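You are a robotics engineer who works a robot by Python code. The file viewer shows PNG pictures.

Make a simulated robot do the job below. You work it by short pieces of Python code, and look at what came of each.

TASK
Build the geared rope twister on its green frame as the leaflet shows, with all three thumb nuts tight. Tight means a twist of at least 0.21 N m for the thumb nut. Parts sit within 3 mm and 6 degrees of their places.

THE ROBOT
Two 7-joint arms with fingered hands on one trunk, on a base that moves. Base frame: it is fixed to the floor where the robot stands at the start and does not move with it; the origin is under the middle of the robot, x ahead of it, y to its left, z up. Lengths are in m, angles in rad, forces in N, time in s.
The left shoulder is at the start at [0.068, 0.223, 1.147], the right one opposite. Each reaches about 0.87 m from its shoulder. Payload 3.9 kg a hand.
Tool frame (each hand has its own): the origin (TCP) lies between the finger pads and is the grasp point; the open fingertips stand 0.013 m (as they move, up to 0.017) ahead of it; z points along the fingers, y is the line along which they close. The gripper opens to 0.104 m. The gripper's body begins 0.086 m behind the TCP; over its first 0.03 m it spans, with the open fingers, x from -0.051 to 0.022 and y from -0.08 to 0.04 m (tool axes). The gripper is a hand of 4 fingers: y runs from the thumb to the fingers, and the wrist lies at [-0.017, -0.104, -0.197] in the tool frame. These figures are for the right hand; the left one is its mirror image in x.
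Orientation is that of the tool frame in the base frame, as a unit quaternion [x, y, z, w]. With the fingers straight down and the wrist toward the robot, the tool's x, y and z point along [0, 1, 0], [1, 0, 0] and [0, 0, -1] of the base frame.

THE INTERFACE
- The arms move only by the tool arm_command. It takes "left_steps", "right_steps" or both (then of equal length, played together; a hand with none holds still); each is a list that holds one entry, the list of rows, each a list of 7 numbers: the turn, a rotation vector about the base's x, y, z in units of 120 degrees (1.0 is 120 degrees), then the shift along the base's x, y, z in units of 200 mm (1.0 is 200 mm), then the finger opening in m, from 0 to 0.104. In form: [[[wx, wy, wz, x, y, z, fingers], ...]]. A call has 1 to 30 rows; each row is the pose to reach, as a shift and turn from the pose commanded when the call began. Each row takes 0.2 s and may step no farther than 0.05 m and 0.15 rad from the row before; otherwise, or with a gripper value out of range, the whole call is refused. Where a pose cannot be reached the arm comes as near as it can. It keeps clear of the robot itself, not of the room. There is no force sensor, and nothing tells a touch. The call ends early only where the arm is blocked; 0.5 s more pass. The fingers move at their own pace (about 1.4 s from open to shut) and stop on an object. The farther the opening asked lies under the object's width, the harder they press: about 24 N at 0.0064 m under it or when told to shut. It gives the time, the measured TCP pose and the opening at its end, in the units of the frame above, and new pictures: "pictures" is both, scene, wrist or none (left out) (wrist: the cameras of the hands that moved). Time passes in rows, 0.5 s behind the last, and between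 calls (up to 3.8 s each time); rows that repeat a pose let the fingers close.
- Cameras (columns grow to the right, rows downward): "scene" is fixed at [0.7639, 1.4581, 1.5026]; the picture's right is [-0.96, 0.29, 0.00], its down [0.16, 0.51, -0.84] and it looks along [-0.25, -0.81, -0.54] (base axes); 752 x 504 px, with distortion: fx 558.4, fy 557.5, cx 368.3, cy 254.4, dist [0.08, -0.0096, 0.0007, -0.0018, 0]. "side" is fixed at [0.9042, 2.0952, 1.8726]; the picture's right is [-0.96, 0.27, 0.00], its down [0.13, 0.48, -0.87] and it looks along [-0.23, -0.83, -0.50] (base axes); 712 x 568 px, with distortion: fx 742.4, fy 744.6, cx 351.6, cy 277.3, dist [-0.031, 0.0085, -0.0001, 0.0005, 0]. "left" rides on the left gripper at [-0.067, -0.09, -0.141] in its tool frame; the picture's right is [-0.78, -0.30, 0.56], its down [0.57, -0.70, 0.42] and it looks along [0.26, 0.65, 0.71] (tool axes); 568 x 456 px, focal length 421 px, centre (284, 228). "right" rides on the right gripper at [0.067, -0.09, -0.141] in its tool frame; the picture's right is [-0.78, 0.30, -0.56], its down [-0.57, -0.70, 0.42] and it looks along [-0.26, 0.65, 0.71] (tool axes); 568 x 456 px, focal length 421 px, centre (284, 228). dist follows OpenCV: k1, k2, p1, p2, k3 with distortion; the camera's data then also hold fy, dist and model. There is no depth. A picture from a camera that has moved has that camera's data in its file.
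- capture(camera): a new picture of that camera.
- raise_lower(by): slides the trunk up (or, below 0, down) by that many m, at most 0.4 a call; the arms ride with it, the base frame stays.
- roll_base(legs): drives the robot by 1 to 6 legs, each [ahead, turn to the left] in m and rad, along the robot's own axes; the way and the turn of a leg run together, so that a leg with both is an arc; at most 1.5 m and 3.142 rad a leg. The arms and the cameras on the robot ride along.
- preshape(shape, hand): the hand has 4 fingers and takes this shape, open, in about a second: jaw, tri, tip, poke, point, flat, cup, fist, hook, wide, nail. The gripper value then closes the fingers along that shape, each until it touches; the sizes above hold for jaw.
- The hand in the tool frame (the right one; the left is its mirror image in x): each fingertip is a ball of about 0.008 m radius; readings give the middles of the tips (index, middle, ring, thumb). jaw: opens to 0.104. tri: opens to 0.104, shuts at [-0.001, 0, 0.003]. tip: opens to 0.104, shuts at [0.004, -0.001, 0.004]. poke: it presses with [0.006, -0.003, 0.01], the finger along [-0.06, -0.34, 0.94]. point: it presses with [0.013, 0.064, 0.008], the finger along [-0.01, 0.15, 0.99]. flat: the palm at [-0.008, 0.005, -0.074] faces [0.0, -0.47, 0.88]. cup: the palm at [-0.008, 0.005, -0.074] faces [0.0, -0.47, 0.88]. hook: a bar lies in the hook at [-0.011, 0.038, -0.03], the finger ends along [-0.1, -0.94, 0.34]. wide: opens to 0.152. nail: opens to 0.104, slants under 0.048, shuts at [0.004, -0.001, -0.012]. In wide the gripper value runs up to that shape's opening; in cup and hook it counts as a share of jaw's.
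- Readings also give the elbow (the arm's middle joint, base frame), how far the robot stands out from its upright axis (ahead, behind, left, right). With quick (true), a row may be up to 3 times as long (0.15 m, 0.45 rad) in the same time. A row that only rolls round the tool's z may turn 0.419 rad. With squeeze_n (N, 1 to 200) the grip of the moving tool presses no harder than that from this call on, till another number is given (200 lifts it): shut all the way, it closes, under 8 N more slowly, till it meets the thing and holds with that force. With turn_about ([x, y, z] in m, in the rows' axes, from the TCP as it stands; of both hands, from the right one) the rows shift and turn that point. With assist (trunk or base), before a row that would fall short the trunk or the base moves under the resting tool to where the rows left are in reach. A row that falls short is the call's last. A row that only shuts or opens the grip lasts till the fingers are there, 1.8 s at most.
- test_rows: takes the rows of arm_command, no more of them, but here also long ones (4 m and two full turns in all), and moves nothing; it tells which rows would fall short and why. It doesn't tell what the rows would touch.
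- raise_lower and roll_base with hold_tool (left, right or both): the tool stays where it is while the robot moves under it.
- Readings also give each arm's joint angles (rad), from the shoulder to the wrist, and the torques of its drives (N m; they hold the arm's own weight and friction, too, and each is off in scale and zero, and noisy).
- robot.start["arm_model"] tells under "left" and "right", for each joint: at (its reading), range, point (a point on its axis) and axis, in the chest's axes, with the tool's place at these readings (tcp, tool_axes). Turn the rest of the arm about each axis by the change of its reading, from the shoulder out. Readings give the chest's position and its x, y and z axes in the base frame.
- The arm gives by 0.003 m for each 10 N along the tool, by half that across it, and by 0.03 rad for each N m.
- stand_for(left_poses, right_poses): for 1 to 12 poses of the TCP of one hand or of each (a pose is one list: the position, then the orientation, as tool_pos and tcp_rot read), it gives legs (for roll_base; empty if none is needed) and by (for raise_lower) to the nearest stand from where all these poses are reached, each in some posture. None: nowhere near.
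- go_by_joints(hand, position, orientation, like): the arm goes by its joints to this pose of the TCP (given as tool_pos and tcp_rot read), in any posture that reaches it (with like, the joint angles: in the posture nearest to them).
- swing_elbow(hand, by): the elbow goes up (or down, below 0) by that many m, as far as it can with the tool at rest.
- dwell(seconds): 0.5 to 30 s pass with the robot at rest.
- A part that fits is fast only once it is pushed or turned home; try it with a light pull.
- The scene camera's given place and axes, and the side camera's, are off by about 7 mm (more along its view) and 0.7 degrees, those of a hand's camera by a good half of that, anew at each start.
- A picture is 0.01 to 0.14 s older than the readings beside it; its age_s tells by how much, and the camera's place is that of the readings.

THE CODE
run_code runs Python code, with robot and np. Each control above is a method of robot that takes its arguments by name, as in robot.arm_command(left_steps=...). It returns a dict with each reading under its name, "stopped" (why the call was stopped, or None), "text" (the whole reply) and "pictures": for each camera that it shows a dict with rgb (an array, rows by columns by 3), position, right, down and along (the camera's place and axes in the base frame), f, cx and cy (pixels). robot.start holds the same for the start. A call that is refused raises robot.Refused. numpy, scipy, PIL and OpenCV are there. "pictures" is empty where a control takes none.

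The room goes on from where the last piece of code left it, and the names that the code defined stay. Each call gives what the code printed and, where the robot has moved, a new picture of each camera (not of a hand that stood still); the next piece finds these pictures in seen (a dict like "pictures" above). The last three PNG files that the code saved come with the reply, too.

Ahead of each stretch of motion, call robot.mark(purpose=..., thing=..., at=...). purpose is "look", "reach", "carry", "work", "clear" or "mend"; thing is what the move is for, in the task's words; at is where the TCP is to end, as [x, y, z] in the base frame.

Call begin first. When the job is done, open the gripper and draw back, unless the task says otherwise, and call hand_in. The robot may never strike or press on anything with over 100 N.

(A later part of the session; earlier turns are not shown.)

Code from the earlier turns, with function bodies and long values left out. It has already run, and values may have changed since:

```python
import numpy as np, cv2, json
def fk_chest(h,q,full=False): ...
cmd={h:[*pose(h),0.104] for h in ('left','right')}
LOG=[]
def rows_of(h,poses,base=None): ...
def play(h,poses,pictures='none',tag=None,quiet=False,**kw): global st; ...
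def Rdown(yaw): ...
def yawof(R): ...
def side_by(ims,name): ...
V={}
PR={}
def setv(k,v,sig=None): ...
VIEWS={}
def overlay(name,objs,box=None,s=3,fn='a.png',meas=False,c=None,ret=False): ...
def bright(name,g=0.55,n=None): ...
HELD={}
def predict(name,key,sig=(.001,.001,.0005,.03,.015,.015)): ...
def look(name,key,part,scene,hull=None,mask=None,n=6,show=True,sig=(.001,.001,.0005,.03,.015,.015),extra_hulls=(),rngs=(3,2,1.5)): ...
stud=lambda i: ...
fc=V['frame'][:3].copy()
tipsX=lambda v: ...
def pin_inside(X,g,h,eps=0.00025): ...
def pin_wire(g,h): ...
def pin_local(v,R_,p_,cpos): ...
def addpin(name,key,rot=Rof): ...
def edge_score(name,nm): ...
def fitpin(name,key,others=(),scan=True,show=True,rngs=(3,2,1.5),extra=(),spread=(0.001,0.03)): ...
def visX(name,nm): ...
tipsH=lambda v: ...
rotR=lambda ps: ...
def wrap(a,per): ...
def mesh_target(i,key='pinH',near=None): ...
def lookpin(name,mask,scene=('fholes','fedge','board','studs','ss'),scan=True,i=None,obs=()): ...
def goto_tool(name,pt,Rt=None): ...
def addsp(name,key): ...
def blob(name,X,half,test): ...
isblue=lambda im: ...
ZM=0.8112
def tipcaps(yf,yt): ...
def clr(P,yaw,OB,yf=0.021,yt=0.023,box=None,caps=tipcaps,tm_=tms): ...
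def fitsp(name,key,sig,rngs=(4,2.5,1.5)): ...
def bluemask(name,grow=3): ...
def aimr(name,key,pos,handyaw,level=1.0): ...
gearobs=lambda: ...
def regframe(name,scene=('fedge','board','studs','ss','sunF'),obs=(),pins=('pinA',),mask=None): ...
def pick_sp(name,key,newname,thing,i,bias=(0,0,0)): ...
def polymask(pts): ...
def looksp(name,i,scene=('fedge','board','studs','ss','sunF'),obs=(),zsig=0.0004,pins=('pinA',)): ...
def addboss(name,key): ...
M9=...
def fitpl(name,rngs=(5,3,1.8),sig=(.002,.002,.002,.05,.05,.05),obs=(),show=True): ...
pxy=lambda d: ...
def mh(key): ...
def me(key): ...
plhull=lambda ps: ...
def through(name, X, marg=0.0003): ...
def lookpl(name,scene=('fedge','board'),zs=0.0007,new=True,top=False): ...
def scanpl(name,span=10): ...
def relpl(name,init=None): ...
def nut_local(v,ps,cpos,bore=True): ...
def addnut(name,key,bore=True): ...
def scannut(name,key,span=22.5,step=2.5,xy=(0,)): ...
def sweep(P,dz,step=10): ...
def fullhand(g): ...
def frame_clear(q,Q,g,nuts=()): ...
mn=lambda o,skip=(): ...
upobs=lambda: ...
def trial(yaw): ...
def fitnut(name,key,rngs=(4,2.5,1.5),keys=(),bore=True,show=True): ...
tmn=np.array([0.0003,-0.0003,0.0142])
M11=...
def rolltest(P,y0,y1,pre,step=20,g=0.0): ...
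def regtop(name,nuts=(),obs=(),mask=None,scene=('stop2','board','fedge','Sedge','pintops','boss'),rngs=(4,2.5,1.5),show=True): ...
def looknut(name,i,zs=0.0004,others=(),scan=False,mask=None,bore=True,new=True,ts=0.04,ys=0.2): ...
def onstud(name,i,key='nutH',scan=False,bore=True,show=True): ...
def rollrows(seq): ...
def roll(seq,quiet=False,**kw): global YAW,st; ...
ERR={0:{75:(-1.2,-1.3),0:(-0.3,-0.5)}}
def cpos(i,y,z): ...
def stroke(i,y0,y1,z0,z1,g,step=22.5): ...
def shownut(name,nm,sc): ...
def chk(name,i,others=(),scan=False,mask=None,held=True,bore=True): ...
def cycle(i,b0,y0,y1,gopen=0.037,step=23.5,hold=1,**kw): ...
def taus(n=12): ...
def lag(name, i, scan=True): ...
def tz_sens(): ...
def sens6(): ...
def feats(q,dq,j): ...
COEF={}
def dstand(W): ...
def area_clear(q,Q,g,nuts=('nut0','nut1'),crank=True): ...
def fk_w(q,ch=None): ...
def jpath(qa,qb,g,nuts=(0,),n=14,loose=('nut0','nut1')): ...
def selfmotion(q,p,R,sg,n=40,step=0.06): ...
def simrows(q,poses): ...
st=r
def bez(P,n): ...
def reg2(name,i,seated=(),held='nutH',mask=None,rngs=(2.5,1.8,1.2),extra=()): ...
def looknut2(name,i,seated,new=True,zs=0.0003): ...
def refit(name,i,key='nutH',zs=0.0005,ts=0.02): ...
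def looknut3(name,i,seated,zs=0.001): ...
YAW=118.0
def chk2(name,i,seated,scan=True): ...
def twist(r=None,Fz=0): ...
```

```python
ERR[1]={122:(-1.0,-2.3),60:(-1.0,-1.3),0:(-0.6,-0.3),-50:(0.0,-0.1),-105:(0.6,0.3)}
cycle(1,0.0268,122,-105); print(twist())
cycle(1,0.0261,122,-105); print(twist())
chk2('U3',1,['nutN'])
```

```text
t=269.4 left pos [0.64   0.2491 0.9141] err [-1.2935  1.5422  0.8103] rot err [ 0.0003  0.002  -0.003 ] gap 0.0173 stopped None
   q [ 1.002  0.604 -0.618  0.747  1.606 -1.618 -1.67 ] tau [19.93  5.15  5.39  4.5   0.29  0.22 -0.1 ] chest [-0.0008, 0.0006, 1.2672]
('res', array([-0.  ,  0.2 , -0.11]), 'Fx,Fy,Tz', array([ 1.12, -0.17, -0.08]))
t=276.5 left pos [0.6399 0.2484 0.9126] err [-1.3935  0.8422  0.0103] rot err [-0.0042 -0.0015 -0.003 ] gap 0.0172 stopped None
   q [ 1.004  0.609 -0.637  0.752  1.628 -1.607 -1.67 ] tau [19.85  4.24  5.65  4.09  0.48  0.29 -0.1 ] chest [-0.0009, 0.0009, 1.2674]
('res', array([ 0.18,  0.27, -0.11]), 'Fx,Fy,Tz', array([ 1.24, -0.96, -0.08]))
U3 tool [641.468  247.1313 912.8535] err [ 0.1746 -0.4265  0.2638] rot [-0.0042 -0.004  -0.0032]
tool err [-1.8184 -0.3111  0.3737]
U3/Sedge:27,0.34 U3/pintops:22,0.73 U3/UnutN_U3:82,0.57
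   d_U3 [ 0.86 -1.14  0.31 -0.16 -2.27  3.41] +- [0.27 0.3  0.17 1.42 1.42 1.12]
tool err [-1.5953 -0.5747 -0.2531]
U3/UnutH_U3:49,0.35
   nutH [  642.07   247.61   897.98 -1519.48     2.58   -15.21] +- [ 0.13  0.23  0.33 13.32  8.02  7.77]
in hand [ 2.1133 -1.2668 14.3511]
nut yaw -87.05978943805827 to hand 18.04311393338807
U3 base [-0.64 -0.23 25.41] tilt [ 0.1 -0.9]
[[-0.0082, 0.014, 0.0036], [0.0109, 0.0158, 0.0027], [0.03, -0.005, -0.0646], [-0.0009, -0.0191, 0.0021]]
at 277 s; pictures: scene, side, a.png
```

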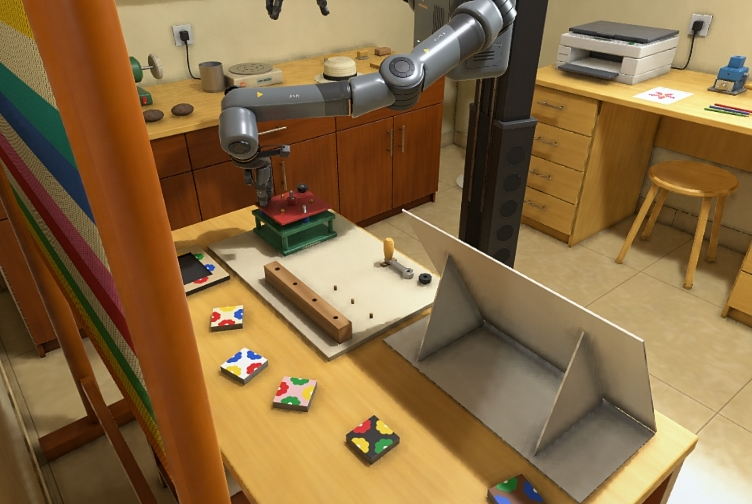

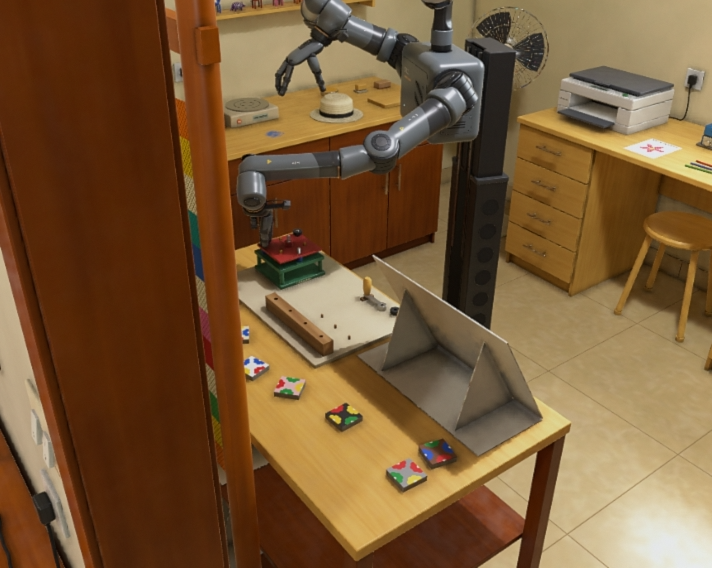

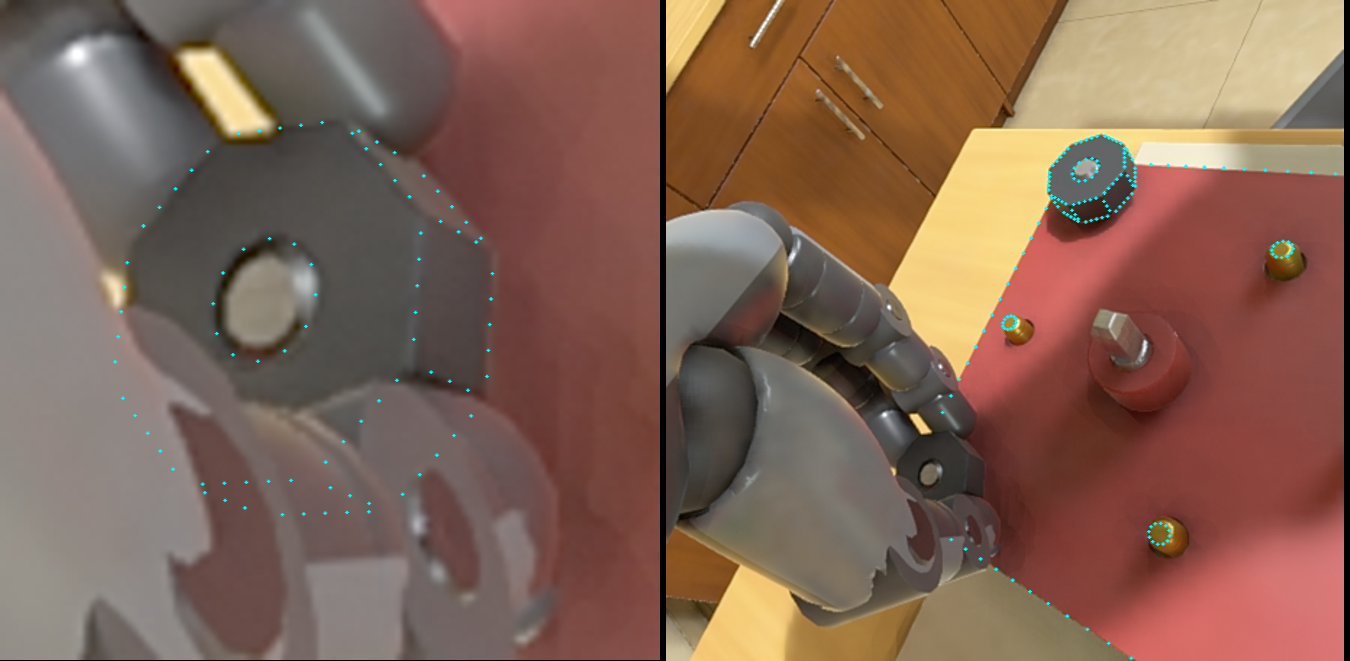

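```python
cycle(1,0.0254,122,-105); print(twist())
im,a=lag('U4',1)
def crop(n_): return overlay(n_,[],(245,285,335,375),5,ret=True,c=bright(n_,0.5))
print([ (n_,VIEWS[n_]['s']['time']) for n_ in VIEWS if n_[0] in 'QR' and VIEWS[n_].get('s')])
side_by([crop('U4'),crop('R0'),crop('R1'),crop('R23')],'a.png')
```

```text
t=283.8 left pos [0.6407 0.248  0.9121] err [-0.5935  0.4422  0.2103] rot err [-0.0025 -0.0037 -0.007 ] gap 0.0196 stopped None
   q [ 1.005  0.613 -0.649  0.75   1.639 -1.602 -1.677] tau [18.94  4.52  4.96  3.65  0.19  0.15 -0.02] chest [0.0012, 0.0002, 1.2673]
('res', array([-0.11,  0.13, -0.03]), 'Fx,Fy,Tz', array([ 0.69,  0.37, -0.  ]))
U4 tool [641.061  246.6436 911.3263] err [-0.2325 -0.9142 -0.5634] rot [-0.0037 -0.0047 -0.007 ]
in hand [ 1.608  -1.1491 14.4834]
nut yaw -86.3752309776649 to hand 19.026420124293395
   tips [[-8.2, 14.0, 3.6], [10.6, 15.4, 3.0], [-0.7, -20.3, 1.9]] gap 0.0196 tau [0.19, 0.15, -0.02]
[('Q1', 170.0), ('Q2', 170.3), ('Q3', 172.3), ('Q4', 174.3), ('Q5', 182.7), ('Q6', 191.9), ('Q7', 201.2), ('Q8', 210.0), ('Q90', 211.1), ('Q91', 211.9), ('Q92', 212.8), ('R1', 219.2), ('R20', 220.1), ('R21', 221.0), ('R22', 221.8), ('R23', 223.2), ('R24', 223.2), ('R25', 224.0), ('R26', 225.2), ('R27', 227.5)]
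at 284 s; pictures: scene, side, a.png
```

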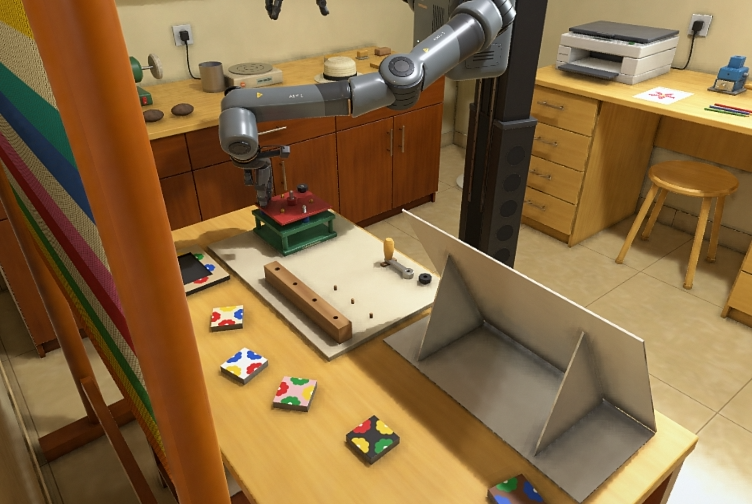

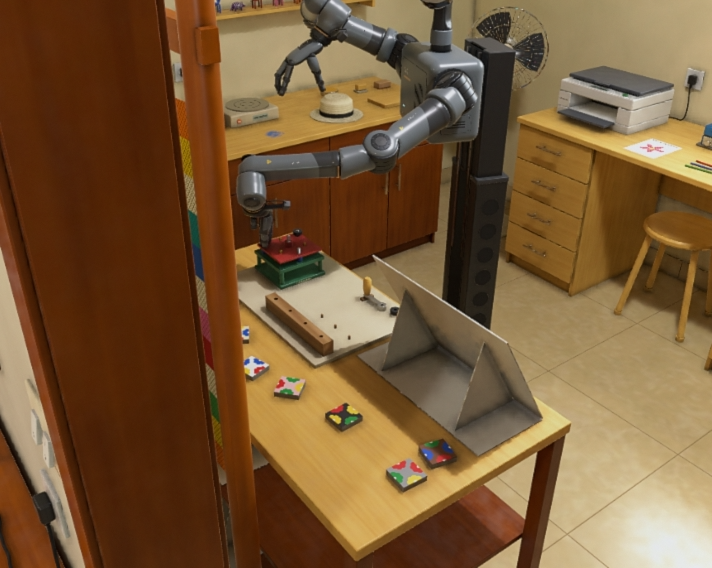

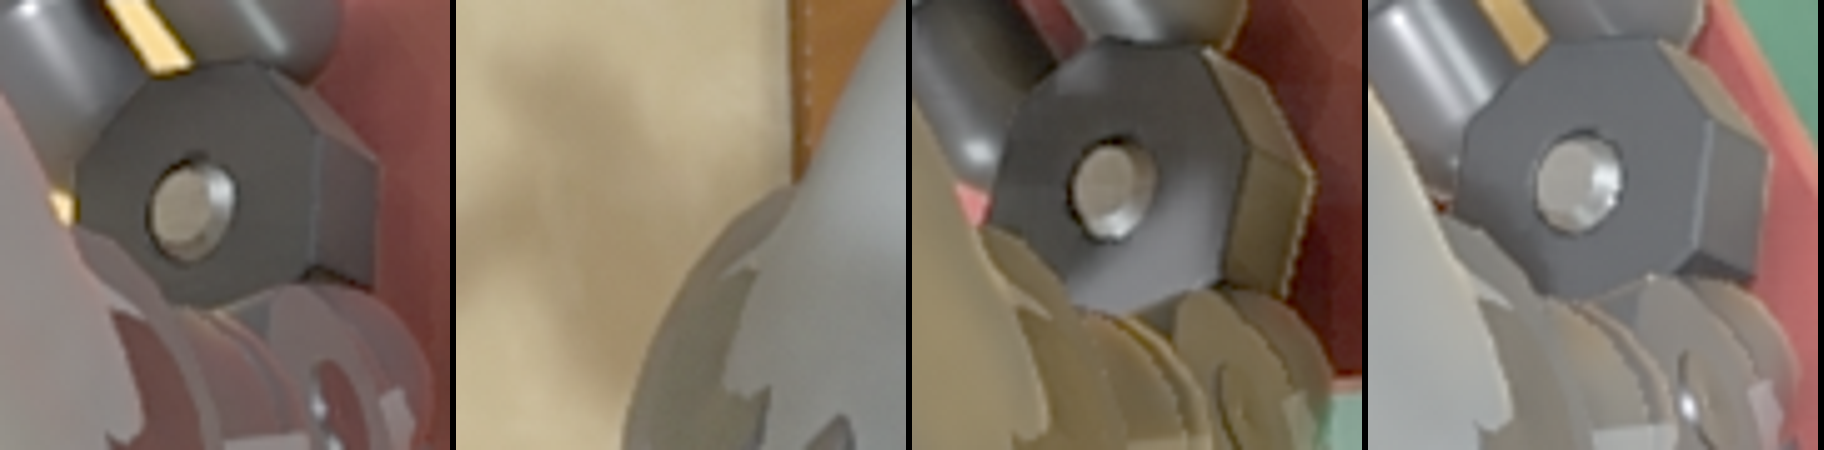

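```python
ERR[1]={122:(-1.0,-2.3),60:(-1.0,-1.3),0:(-0.9,-0.3),-50:(0.0,-0.1),-105:(0.8,0.4)}
cycle(1,0.0247,122,30,squeeze_n=24); print(twist())
im,a=lag('U5',1); side_by([im],'a.png')
```

```text
t=289.8 left pos [0.6452 0.2461 0.9117] err [ 0.9588 -1.9511  0.0416] rot err [ 0.0107 -0.0015 -0.    ] gap 0.0173 stopped None
   q [ 0.475  0.562 -0.571  1.599  0.131 -1.426  1.166] tau [13.87  4.21  7.12  5.46 -1.14  0.16 -0.03] chest [0.0017, 0.0, 1.2675]
('res', array([ 0.24, -0.26, -0.04]), 'Fx,Fy,Tz', array([-1.97, -0.48,  0.01]))
U5 tool [645.0281 246.9891 911.6183] err [ 0.7869 -1.062  -0.0401] rot [0.0097 0.0008 0.0005]
in hand [ 1.1916 -0.3898 14.4426]
nut yaw 45.68643253444277 to hand 15.657353866966943
   tips [[-8.2, 14.0, 3.6], [10.2, 16.3, 2.7], [0.1, -18.2, 1.6]] gap 0.0173 tau [-1.14, 0.16, -0.03]
at 290 s; pictures: scene, left, side, a.png
```

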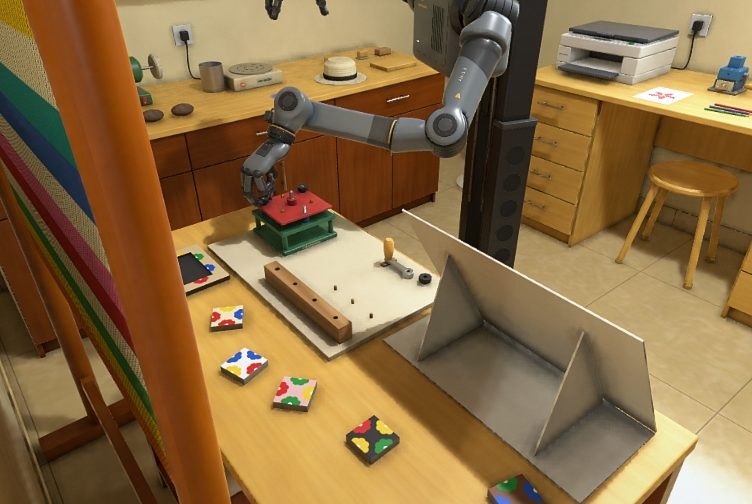

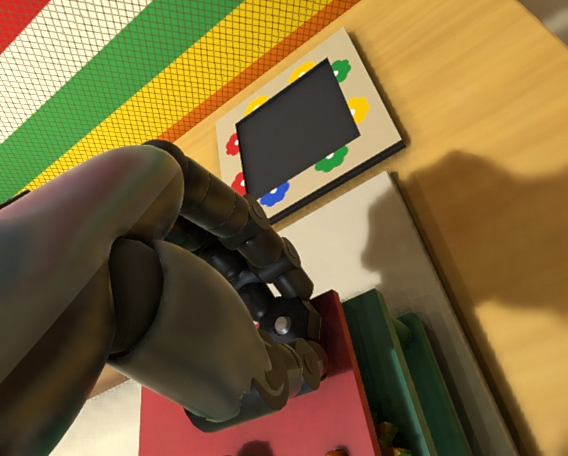

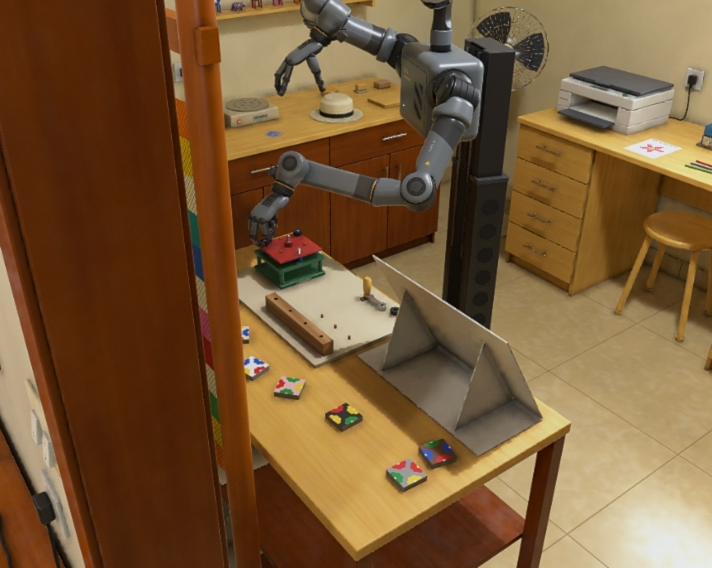

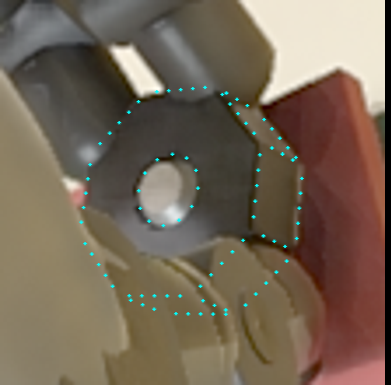

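```python
def Tz(): return -twist()[3][2]
ims=[]
for k,y in enumerate((0,-30,-60,-85)):
    z=cmd['left'][0][2]; roll(stroke(1,YAW,y,z,z,0.0,15),quiet=True); print(y,twist()); im,a=lag(f'U6{k}',1); ims.append(im)
    if Tz()>0.13 or st['stopped']: break
side_by(ims,'a.png')
```

```text
0 ('res', array([-0.17, -0.17, -0.14]), 'Fx,Fy,Tz', array([-0.23,  1.29, -0.11]))
U60 tool [643.219  245.5623 911.3323] err [-0.599  -1.7816 -0.3262] rot [ 0.0035 -0.005   0.0024]
in hand [ 1.1588 -0.347  14.4241]
nut yaw 16.73468643374792 to hand 16.599709841077967
   tips [[-8.2, 14.0, 3.6], [10.2, 16.3, 2.7], [0.8, -18.0, 2.8]] gap 0.0173 tau [-1.37, 0.48, -0.13]
-30 ('res', array([-0.39, -0.14, -0.27]), 'Fx,Fy,Tz', array([ 0.4 ,  2.04, -0.23]))
U61 tool [642.6822 248.3627 912.5128] err [-0.169   1.1316  0.8544] rot [-0.0012 -0.007   0.0034]
in hand [ 0.8409 -0.5118 14.6187]
nut yaw -9.58308425698592 to hand 20.222208122203114
   tips [[-8.2, 14.6, 3.7], [10.2, 16.3, 2.7], [-1.7, -17.6, 2.7]] gap 0.0174 tau [-1.2, 0.63, -0.26]
at 292 s; pictures: scene, left, side, a.png
```

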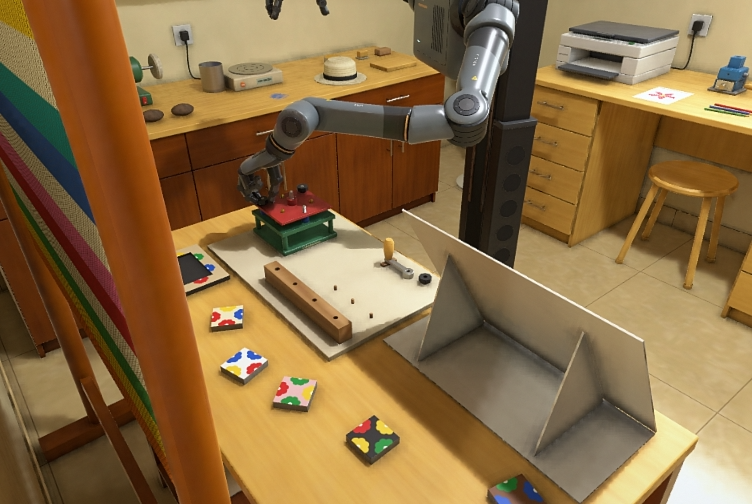

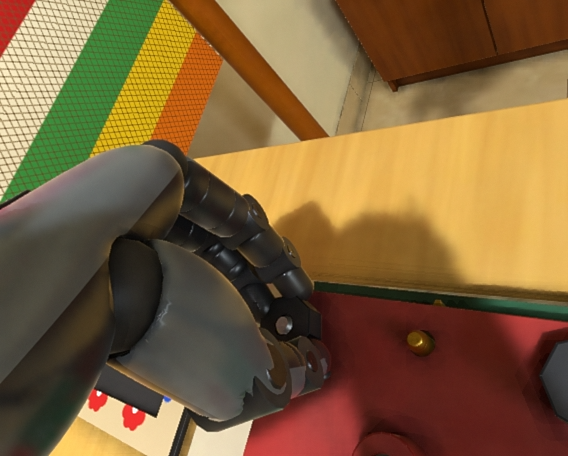

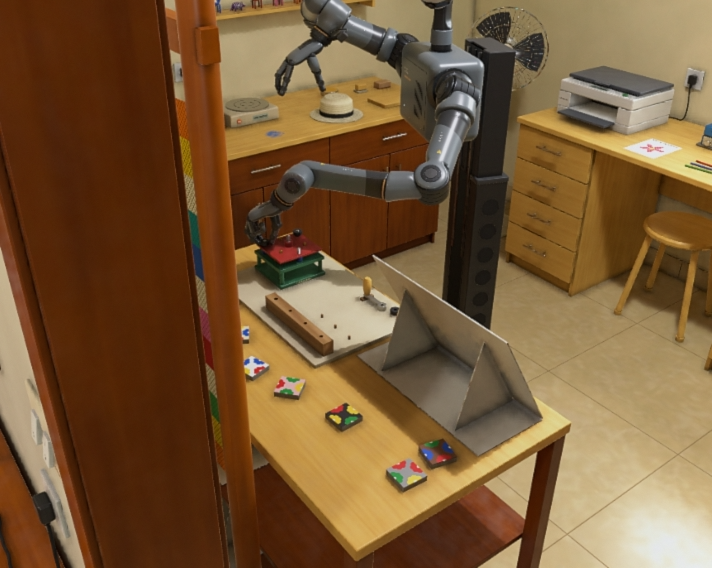

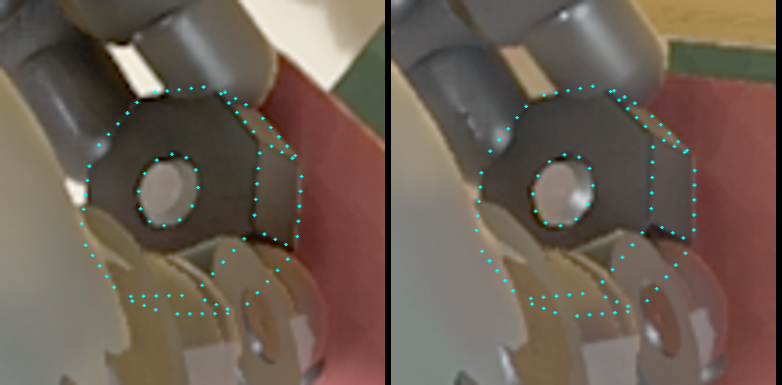

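```python
z=cmd['left'][0][2]; roll(stroke(1,YAW,-52,z,z,0.0,7.5)); print(twist()); im,a=lag('U7',1); side_by([im],'a.png')
```

```text
t=292.5 left pos [0.6416 0.2462 0.9118] err [-0.5816 -1.0756  0.1416] rot err [-0.0025 -0.0051  0.0075] gap 0.0173 stopped None
   q [ 0.595  0.864 -0.567  1.485  1.33  -1.037 -0.522] tau [16.22  6.64  9.22  3.71 -0.61  0.61 -0.27] chest [-0.0001, -0.0002, 1.268]
('res', array([-0.24, -0.05, -0.28]), 'Fx,Fy,Tz', array([ 0.54,  0.99, -0.29]))
U7 tool [643.3625 247.4774 912.5174] err [1.1809 0.2018 0.8589] rot [-0.0006 -0.006   0.0093]
in hand [ 1.1383 -0.4835 14.655 ]
nut yaw -28.626468180957424 to hand -22.159956364299973
   tips [[-8.2, 14.6, 3.7], [10.2, 16.3, 2.7], [-1.7, -17.6, 2.7]] gap 0.0173 tau [-0.61, 0.61, -0.27]
at 292 s; pictures: scene, left, side, a.png
```

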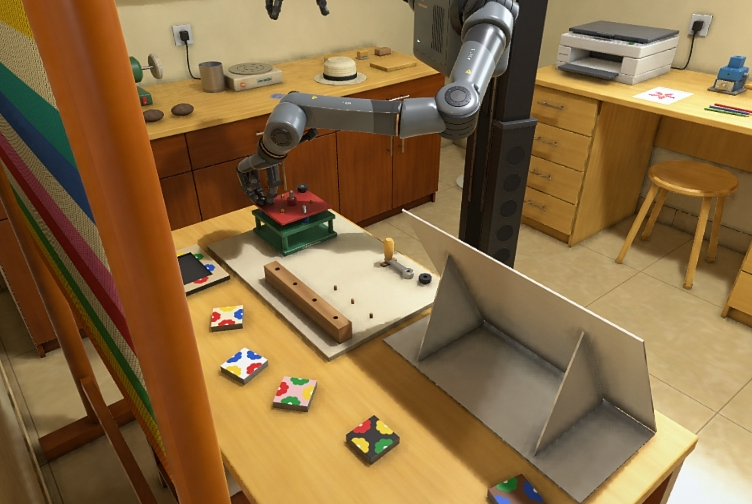

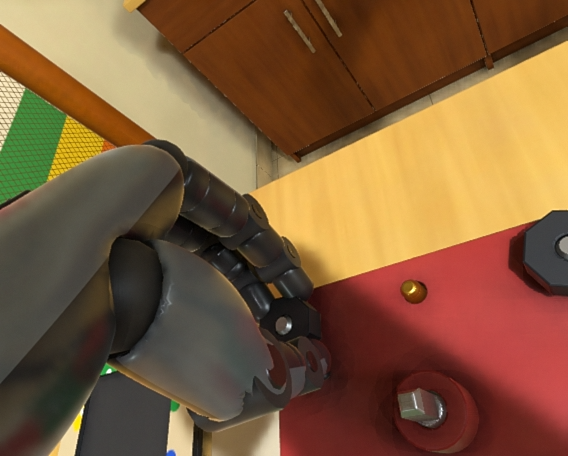

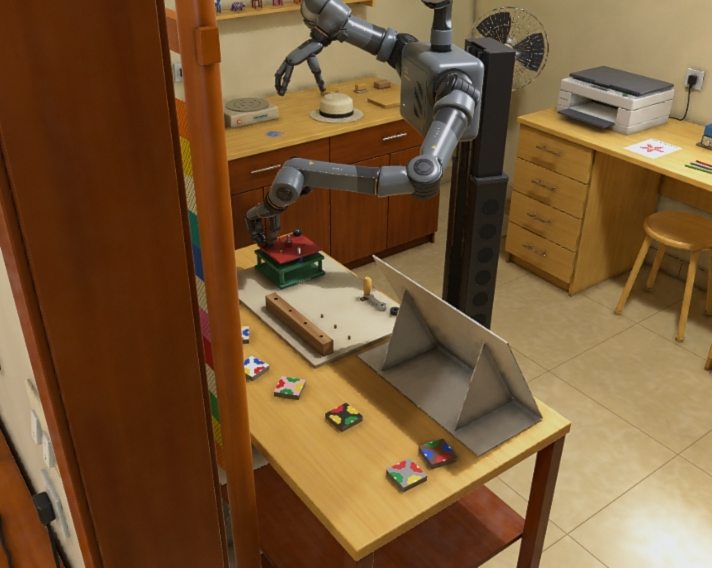

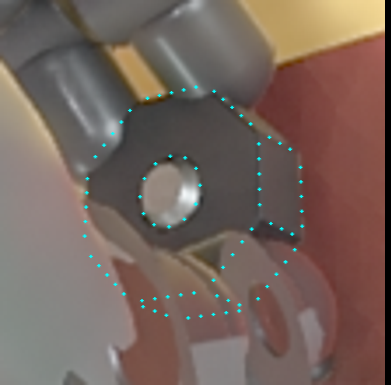

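```python
z=cmd['left'][0][2]; roll(stroke(1,YAW,-65,z,z,0.0,6.5)); print(twist()); im,a=lag('U8',1); side_by([im],'a.png')
```

```text
t=293.2 left pos [0.6414 0.2467 0.9119] err [-0.4593 -0.5882  0.2416] rot err [ 0.0013 -0.0059  0.0114] gap 0.0173 stopped None
   q [ 0.668  0.829 -0.562  1.36   1.478 -1.152 -0.827] tau [17.37  6.52  8.82  3.9  -0.36  0.57 -0.36] chest [-0.0002, -0.0001, 1.268]
('res', array([-0.26,  0.04, -0.37]), 'Fx,Fy,Tz', array([ 1.23,  0.8 , -0.39]))
U8 tool [641.4747 247.015  911.9849] err [-0.3846 -0.2732  0.3265] rot [-0.0008 -0.0079  0.0113]
in hand [ 1.1049 -0.4807 14.7545]
nut yaw -38.23964880387694 to hand -18.88515689034191
   tips [[-8.2, 14.6, 3.7], [11.2, 14.8, 2.8], [-1.7, -17.6, 2.7]] gap 0.0173 tau [-0.36, 0.57, -0.36]
at 293 s; pictures: scene, left, side, a.png
```

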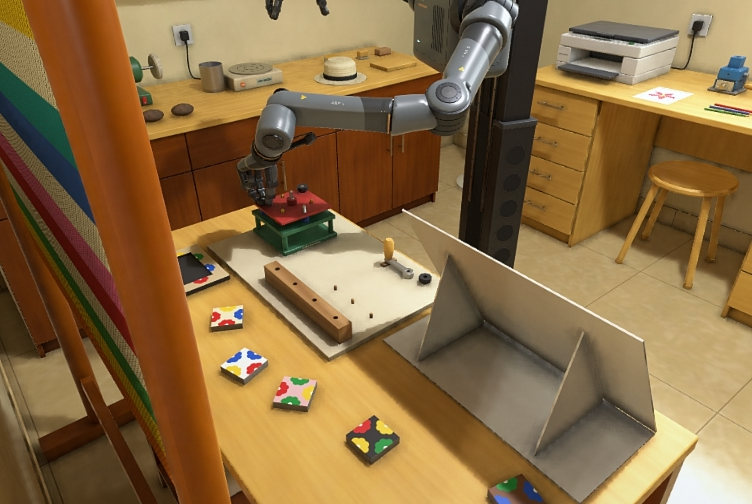

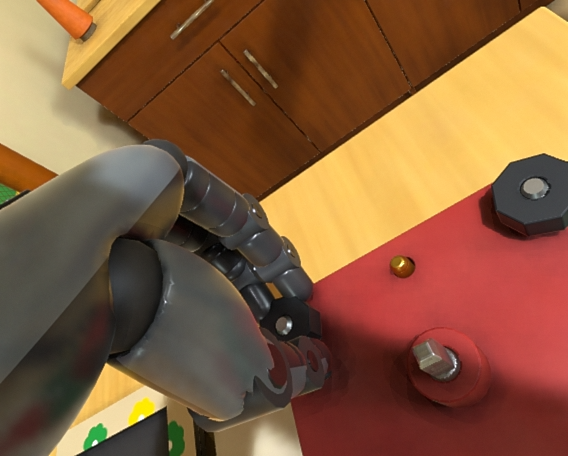

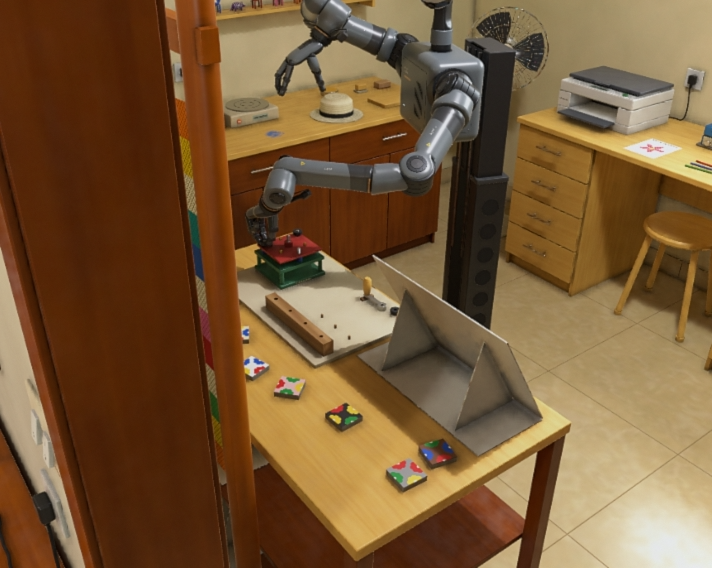

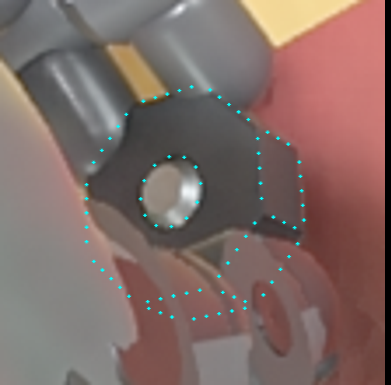

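```python
V['nutF']=np.r_[stud(1)[:2],fc[2]+0.0245,V['nutH'][3],0,0]
p0_=cmd['left'][0].copy(); R0_=cmd['left'][1]; y0_=YAW
Rg=Rdown(np.degrees(V['nut1h'][3])+45); pg=np.r_[V['nut1h'][:2],ZM]-Rg@tmn; ph=pg+[0,0,0.016]; print(pg,yawof(Rg))
pre=[(p0_,R0_,0.037),(p0_+[0,0,0.012],R0_,0.040)]
n=19; P=bez([p0_+[0,0,0.012],p0_+[0,0,0.13],ph+[0.09,-0.10,0.17],ph+[0,0,0.09],ph],n)
poses=pre+[(P[k],Rdown(y0_+(yawof(Rg)-y0_)*np.clip((k-0.5)/15.5,0,1)),0.042) for k in range(n)]
q=np.array(st['left_joint angles'])
for (p,R,g),(q,e) in zip(poses,simrows(q,poses)): print(p.round(3),round(yawof(R)),mn(frame_clear(p,R,g,(0,1)),('plate',)),mn(area_clear(p,R,g,())),q.round(2),fk_w(q)[2][3].round(2))
print(robot.test_rows(left_steps=rows_of('left',poses))['text'])
```

```text
[0.3568 0.554  0.8254] 45.922934962443414
[0.642 0.247 0.912] -65 (4.9, 's1') (237.0, 'knob') [ 0.68  0.82 -0.57  1.34  1.49 -1.16 -0.84] [0.26 0.4  1.13]
[0.642 0.247 0.924] -65 (8.2, 's1') (245.1, 'knob') [ 0.69  0.84 -0.56  1.36  1.49 -1.18 -0.82] [0.26 0.4  1.14]
[0.64  0.249 0.94 ] -65 (19.0, 's1') (255.1, 'knob') [ 0.69  0.86 -0.54  1.39  1.5  -1.2  -0.8 ] [0.26 0.41 1.14]
[0.634 0.256 0.958] -61 (33.2, 's1') (263.4, 'knob') [ 0.66  0.91 -0.52  1.48  1.49 -1.19 -0.7 ] [0.25 0.42 1.15]
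[0.622 0.269 0.974] -54 (43.3, 'shaft') (252.0, 'knob') [ 0.58  0.99 -0.48  1.61  1.44 -1.14 -0.53] [0.23 0.44 1.15]
[0.606 0.286 0.985] -47 (54.7, 'shaft') (235.6, 'knob') [ 0.49  1.07 -0.43  1.73  1.4  -1.1  -0.36] [0.21 0.46 1.16]
[0.587 0.306 0.992] -40 (54.7, 'shaft') (216.1, 'knob') [ 0.39  1.16 -0.38  1.84  1.35 -1.05 -0.21] [0.18 0.48 1.17]
[0.566 0.328 0.995] -33 (61.9, 'shaft') (194.2, 'knob') [ 0.26  1.24 -0.3   1.94  1.3  -0.99 -0.06] [0.15 0.49 1.18]
[0.545 0.351 0.996] -26 (71.0, 's2') (170.2, 'knob') [ 0.1   1.32 -0.21  2.02  1.25 -0.94  0.08] [0.12 0.5  1.19]
[0.523 0.375 0.994] -18 (76.3, 's2') (146.3, 'knob') [-0.08  1.38 -0.1   2.08  1.19 -0.88  0.23] [0.09 0.51 1.21]
[0.5   0.399 0.989] -11 (91.4, 's2') (123.4, 'knob') [-0.27  1.41  0.03  2.13  1.1  -0.84  0.36] [0.06 0.51 1.22]
[0.478 0.423 0.982] -4 (111.0, 's2') (102.7, 'knob') [-0.44  1.38  0.15  2.16  1.   -0.83  0.48] [0.03 0.51 1.22]
[0.456 0.446 0.973] 3 (135.7, 's2') (85.8, 'knob') [-0.56  1.31  0.22  2.18  0.9  -0.85  0.58] [0.   0.5  1.21]
[0.435 0.468 0.962] 10 (162.4, 'frame') (73.4, 'knob') [-0.64  1.23  0.26  2.19  0.8  -0.87  0.66] [-0.02  0.49  1.2 ]
[0.416 0.49  0.949] 17 (183.5, 'frame') (62.0, 'knob') [-0.69  1.16  0.28  2.19  0.69 -0.89  0.75] [-0.04  0.48  1.19]
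[0.398 0.509 0.933] 24 (204.8, 'frame') (57.3, 'knob') [-0.71  1.09  0.27  2.17  0.59 -0.91  0.84] [-0.05  0.47  1.17]
[0.383 0.525 0.916] 32 (225.0, 'frame') (59.0, 'knob') [-0.72  1.03  0.24  2.14  0.49 -0.94  0.93] [-0.06  0.46  1.16]
[0.371 0.538 0.897] 39 (216.6, 'frame') (62.4, 'hub') [-0.7   0.96  0.21  2.11  0.39 -0.97  1.02] [-0.07  0.45  1.14]
[0.363 0.548 0.877] 46 (204.1, 'frame') (47.4, 'hub') [-0.66  0.9   0.17  2.06  0.3  -1.01  1.12] [-0.06  0.44  1.13]
[0.358 0.553 0.858] 46 (198.1, 'frame') (35.1, 'hub') [-0.66  0.88  0.14  2.01  0.27 -0.97  1.12] [-0.07  0.44  1.12]
[0.357 0.554 0.841] 46 (190.8, 'frame') (27.5, 'hub') [-0.64  0.86  0.1   1.97  0.24 -0.93  1.13] [-0.06  0.43  1.12]
every row is in reach
left fingertips at the last pose, as now bent (base frame): [[0.373, 0.559, 0.837], [0.359, 0.572, 0.839], [0.331, 0.571, 0.905], [0.345, 0.539, 0.838]]
at 293 s; pictures: scene, side
```

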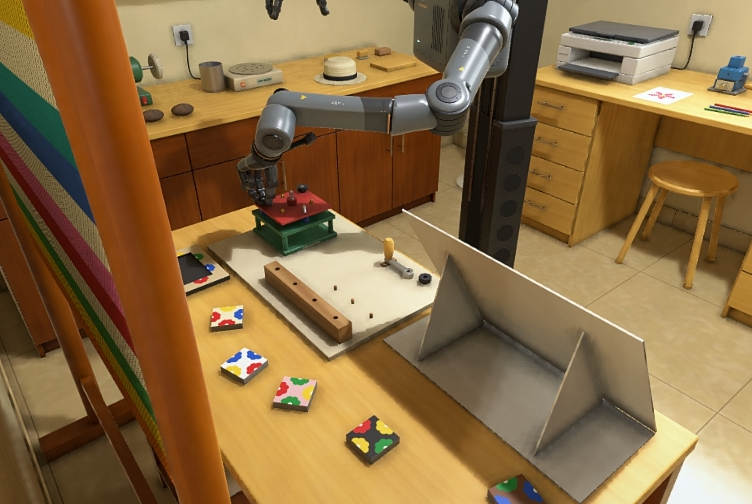

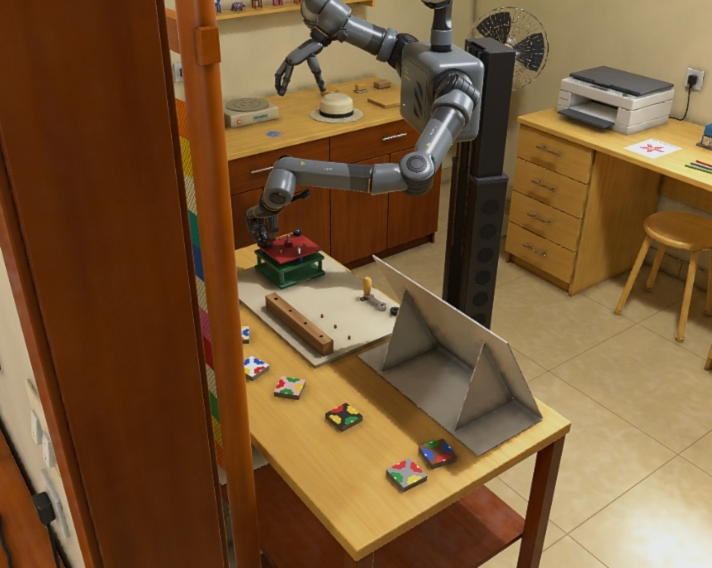

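```python
robot.mark(purpose='clear',thing='second thumb nut',at=[float(x) for x in poses[1][0]])
play('left',poses[:2],squeeze_n=12)
robot.mark(purpose='reach',thing='third thumb nut',at=[float(x) for x in pg])
play('left',poses[2:])
look('V1',None,None,[],None,M9); setv('nut1h',V['nut1h'],[.003,.003,.0005,.1,.003,.003]); V['nut1h'][2]=ZM+0.0004; PR['nut1h'][0][2]=ZM+0.0004
print(scannut('V1','nut1h',span=5,xy=(-0.002,-0.001,0,0.001,0.002))); nm=fitnut('V1','nut1h',(3,2,1.5))
side_by([overlay('V1',[visX('V1',nm)],(225,250,385,410),5,ret=True,c=bright('V1',0.5))],'a.png')
```

```text
t=295.1 left pos [0.6409 0.247  0.9246] err [-0.9593 -0.2882  0.9416] rot err [-0.0007 -0.0063  0.0032] gap 0.0388 stopped None
   q [ 0.677  0.841 -0.553  1.375  1.487 -1.173 -0.817] tau [17.01  6.7   8.86  3.83 -0.15  0.41  0.05] chest [-0.0002, -0.0, 1.268]
t=299.4 left pos [0.3584 0.5532 0.8423] err [ 1.5606 -0.7732  0.9   ] rot err [0.     0.     0.0005] gap 0.0406 stopped None
   q [-0.623  0.801  0.134  1.979  0.234 -0.96   1.059] tau [ 0.97  7.03  8.26  5.2  -1.14  0.43  0.02] chest [-0.0002, 0.0007, 1.2656]
V1 tool [356.9437 553.9366 842.9534] err [ 0.1043 -0.0366  1.5534] rot [-0.0001 -0.0018  0.0001]
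(2.8310614609992735, np.float64(0.0), 0, 0.001)
V1/Unut1h_V1:69,0.43
   nut1h [356.61 554.8  811.95  13.34   0.42  -1.81] +- [ 0.09  0.27  0.39 13.09  2.91  2.97]
in hand [ 0.8818  0.3558 31.0048]
nut yaw 0.7642356278983975 to hand -0.16695507120266484
at 299 s; pictures: scene, left, side, a.png
```

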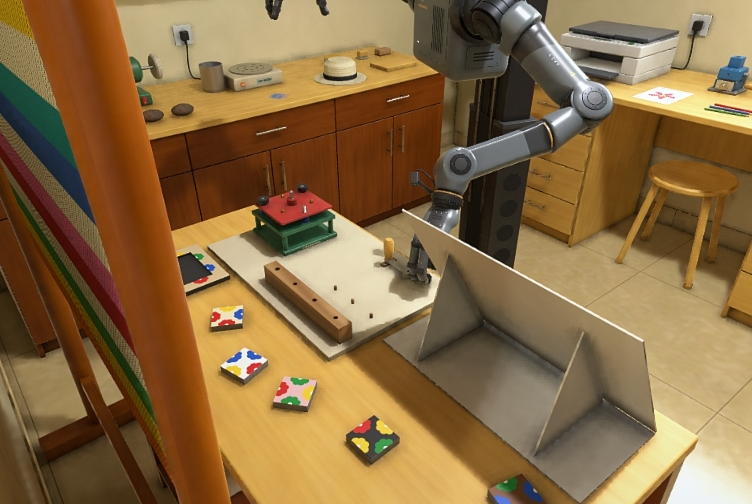

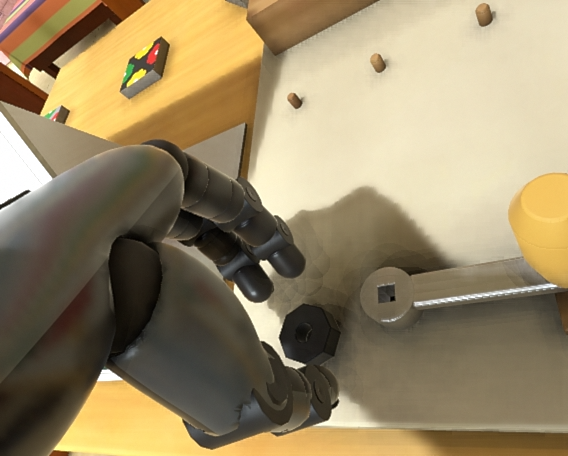

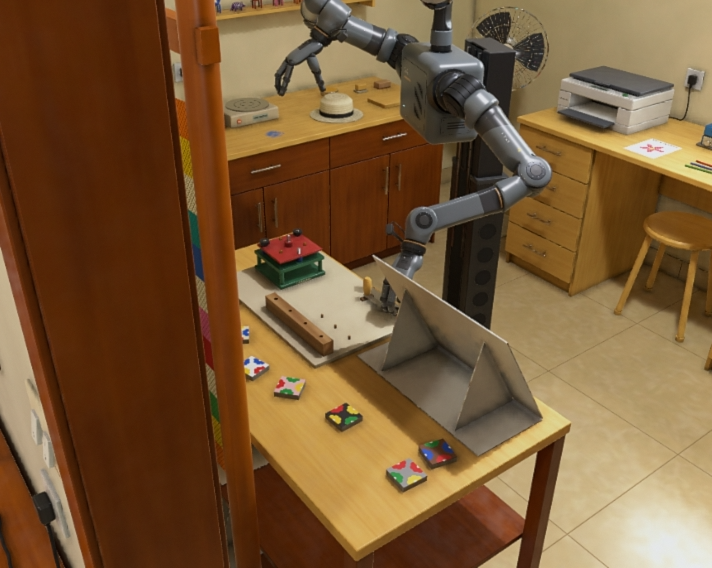

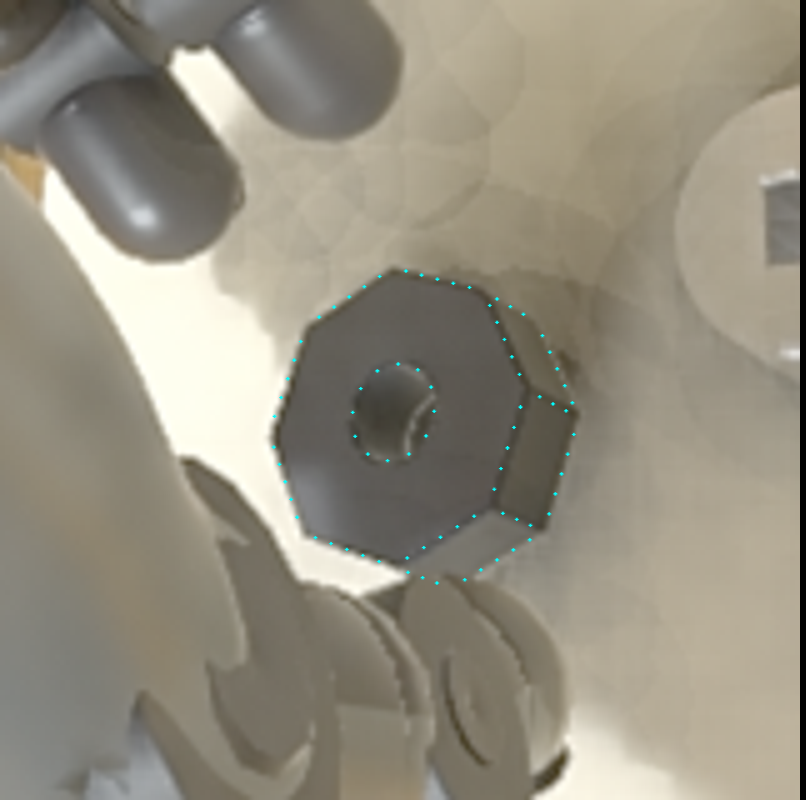

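```python
R=cmd['left'][1]; p=cmd['left'][0]+R@np.array([0.0003,0.0005,0.0]); p[2]=0.8255
play('left',[(p+[0,0,0.008],R,0.042),(p,R,0.042),(p,R,0.0),(p,R,0.0)],squeeze_n=12); print(st['left_fingertips'])
robot.mark(purpose='carry',thing='third thumb nut',at=[float(x) for x in stud(2)+[0,0,0.044]])
play('left',[(p+[0,0,0.008],R,0.0),(p+[0.001,-0.001,0.025],R,0.0)])
look('V2',None,None,[],None,M11); HELD['nutH']=(np.array([0.0008,-0.0005,0.0144]),HELD['nut1h'][1]); predict('V2','nutH',(.002,.002,.001,.2,.04,.04)); print(scannut('V2','nutH',span=10,xy=(-0.002,-0.001,0,0.001,0.002))); nm=refit('V2',2,zs=0.001); print(st['left_fingertips'])
side_by([overlay('V2',[visX('V2',nm)],(235,270,355,390),6,ret=True,c=bright('V2',0.5))],'a.png')
```

```text
t=301.6 left pos [0.357  0.5539 0.826 ] err [ 0.0283 -0.641   0.5   ] rot err [0.     0.     0.0005] gap 0.0201 stopped None
   q [-0.604  0.789  0.099  1.929  0.204 -0.922  1.073] tau [ 1.57  7.19  7.97  5.03 -1.09  0.42  0.02] chest [0.0003, 0.0001, 1.268]
[[-0.0078, 0.0153, 0.0039], [0.0114, 0.0152, 0.0039], [0.0296, -0.0069, -0.0573], [-0.0013, -0.0208, 0.0016]]
t=302.5 left pos [0.3572 0.5538 0.8518] err [-0.7717  0.259   1.3   ] rot err [0.0008 0.0019 0.0005] gap 0.0182 stopped None
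   q [-0.632  0.815  0.147  1.993  0.25  -0.97   1.061] tau [ 1.84  7.91  8.1   4.83 -1.07  0.4   0.  ] chest [0.0001, -0.0, 1.268]
V2 tool [356.2463 553.5036 851.6272] err [-1.7254 -0.0374  1.1272] rot [-0.0002 -0.0007 -0.0013]
(2.991031118626468, np.float64(2.5), 0.001, -0.001)
V2/UnutH_V2:45,0.34
   nutH [355.65 552.55 837.85  63.83  17.1   17.62] +- [ 0.23  0.56  0.66 13.91 12.29 14.89]
V2/UnutH_V2:45,0.34
   nutH [355.66 552.55 837.85  63.8   17.22  17.62] +- [ 0.23  0.56  0.66 14.   12.29 14.89]
in hand [-0.2305 -1.0976 13.7793]
nut yaw 3.6553980143942355 to hand 2.8074374758717013
base-stud [-204.1336  234.8876  -34.7303] tilt [0.9867 1.0096]
[[-0.0078, 0.0153, 0.0039], [0.0115, 0.0152, 0.0029], [0.0299, -0.006, -0.0628], [-0.0001, -0.0209, 0.0027]]
at 303 s; pictures: scene, left, side, a.png
```

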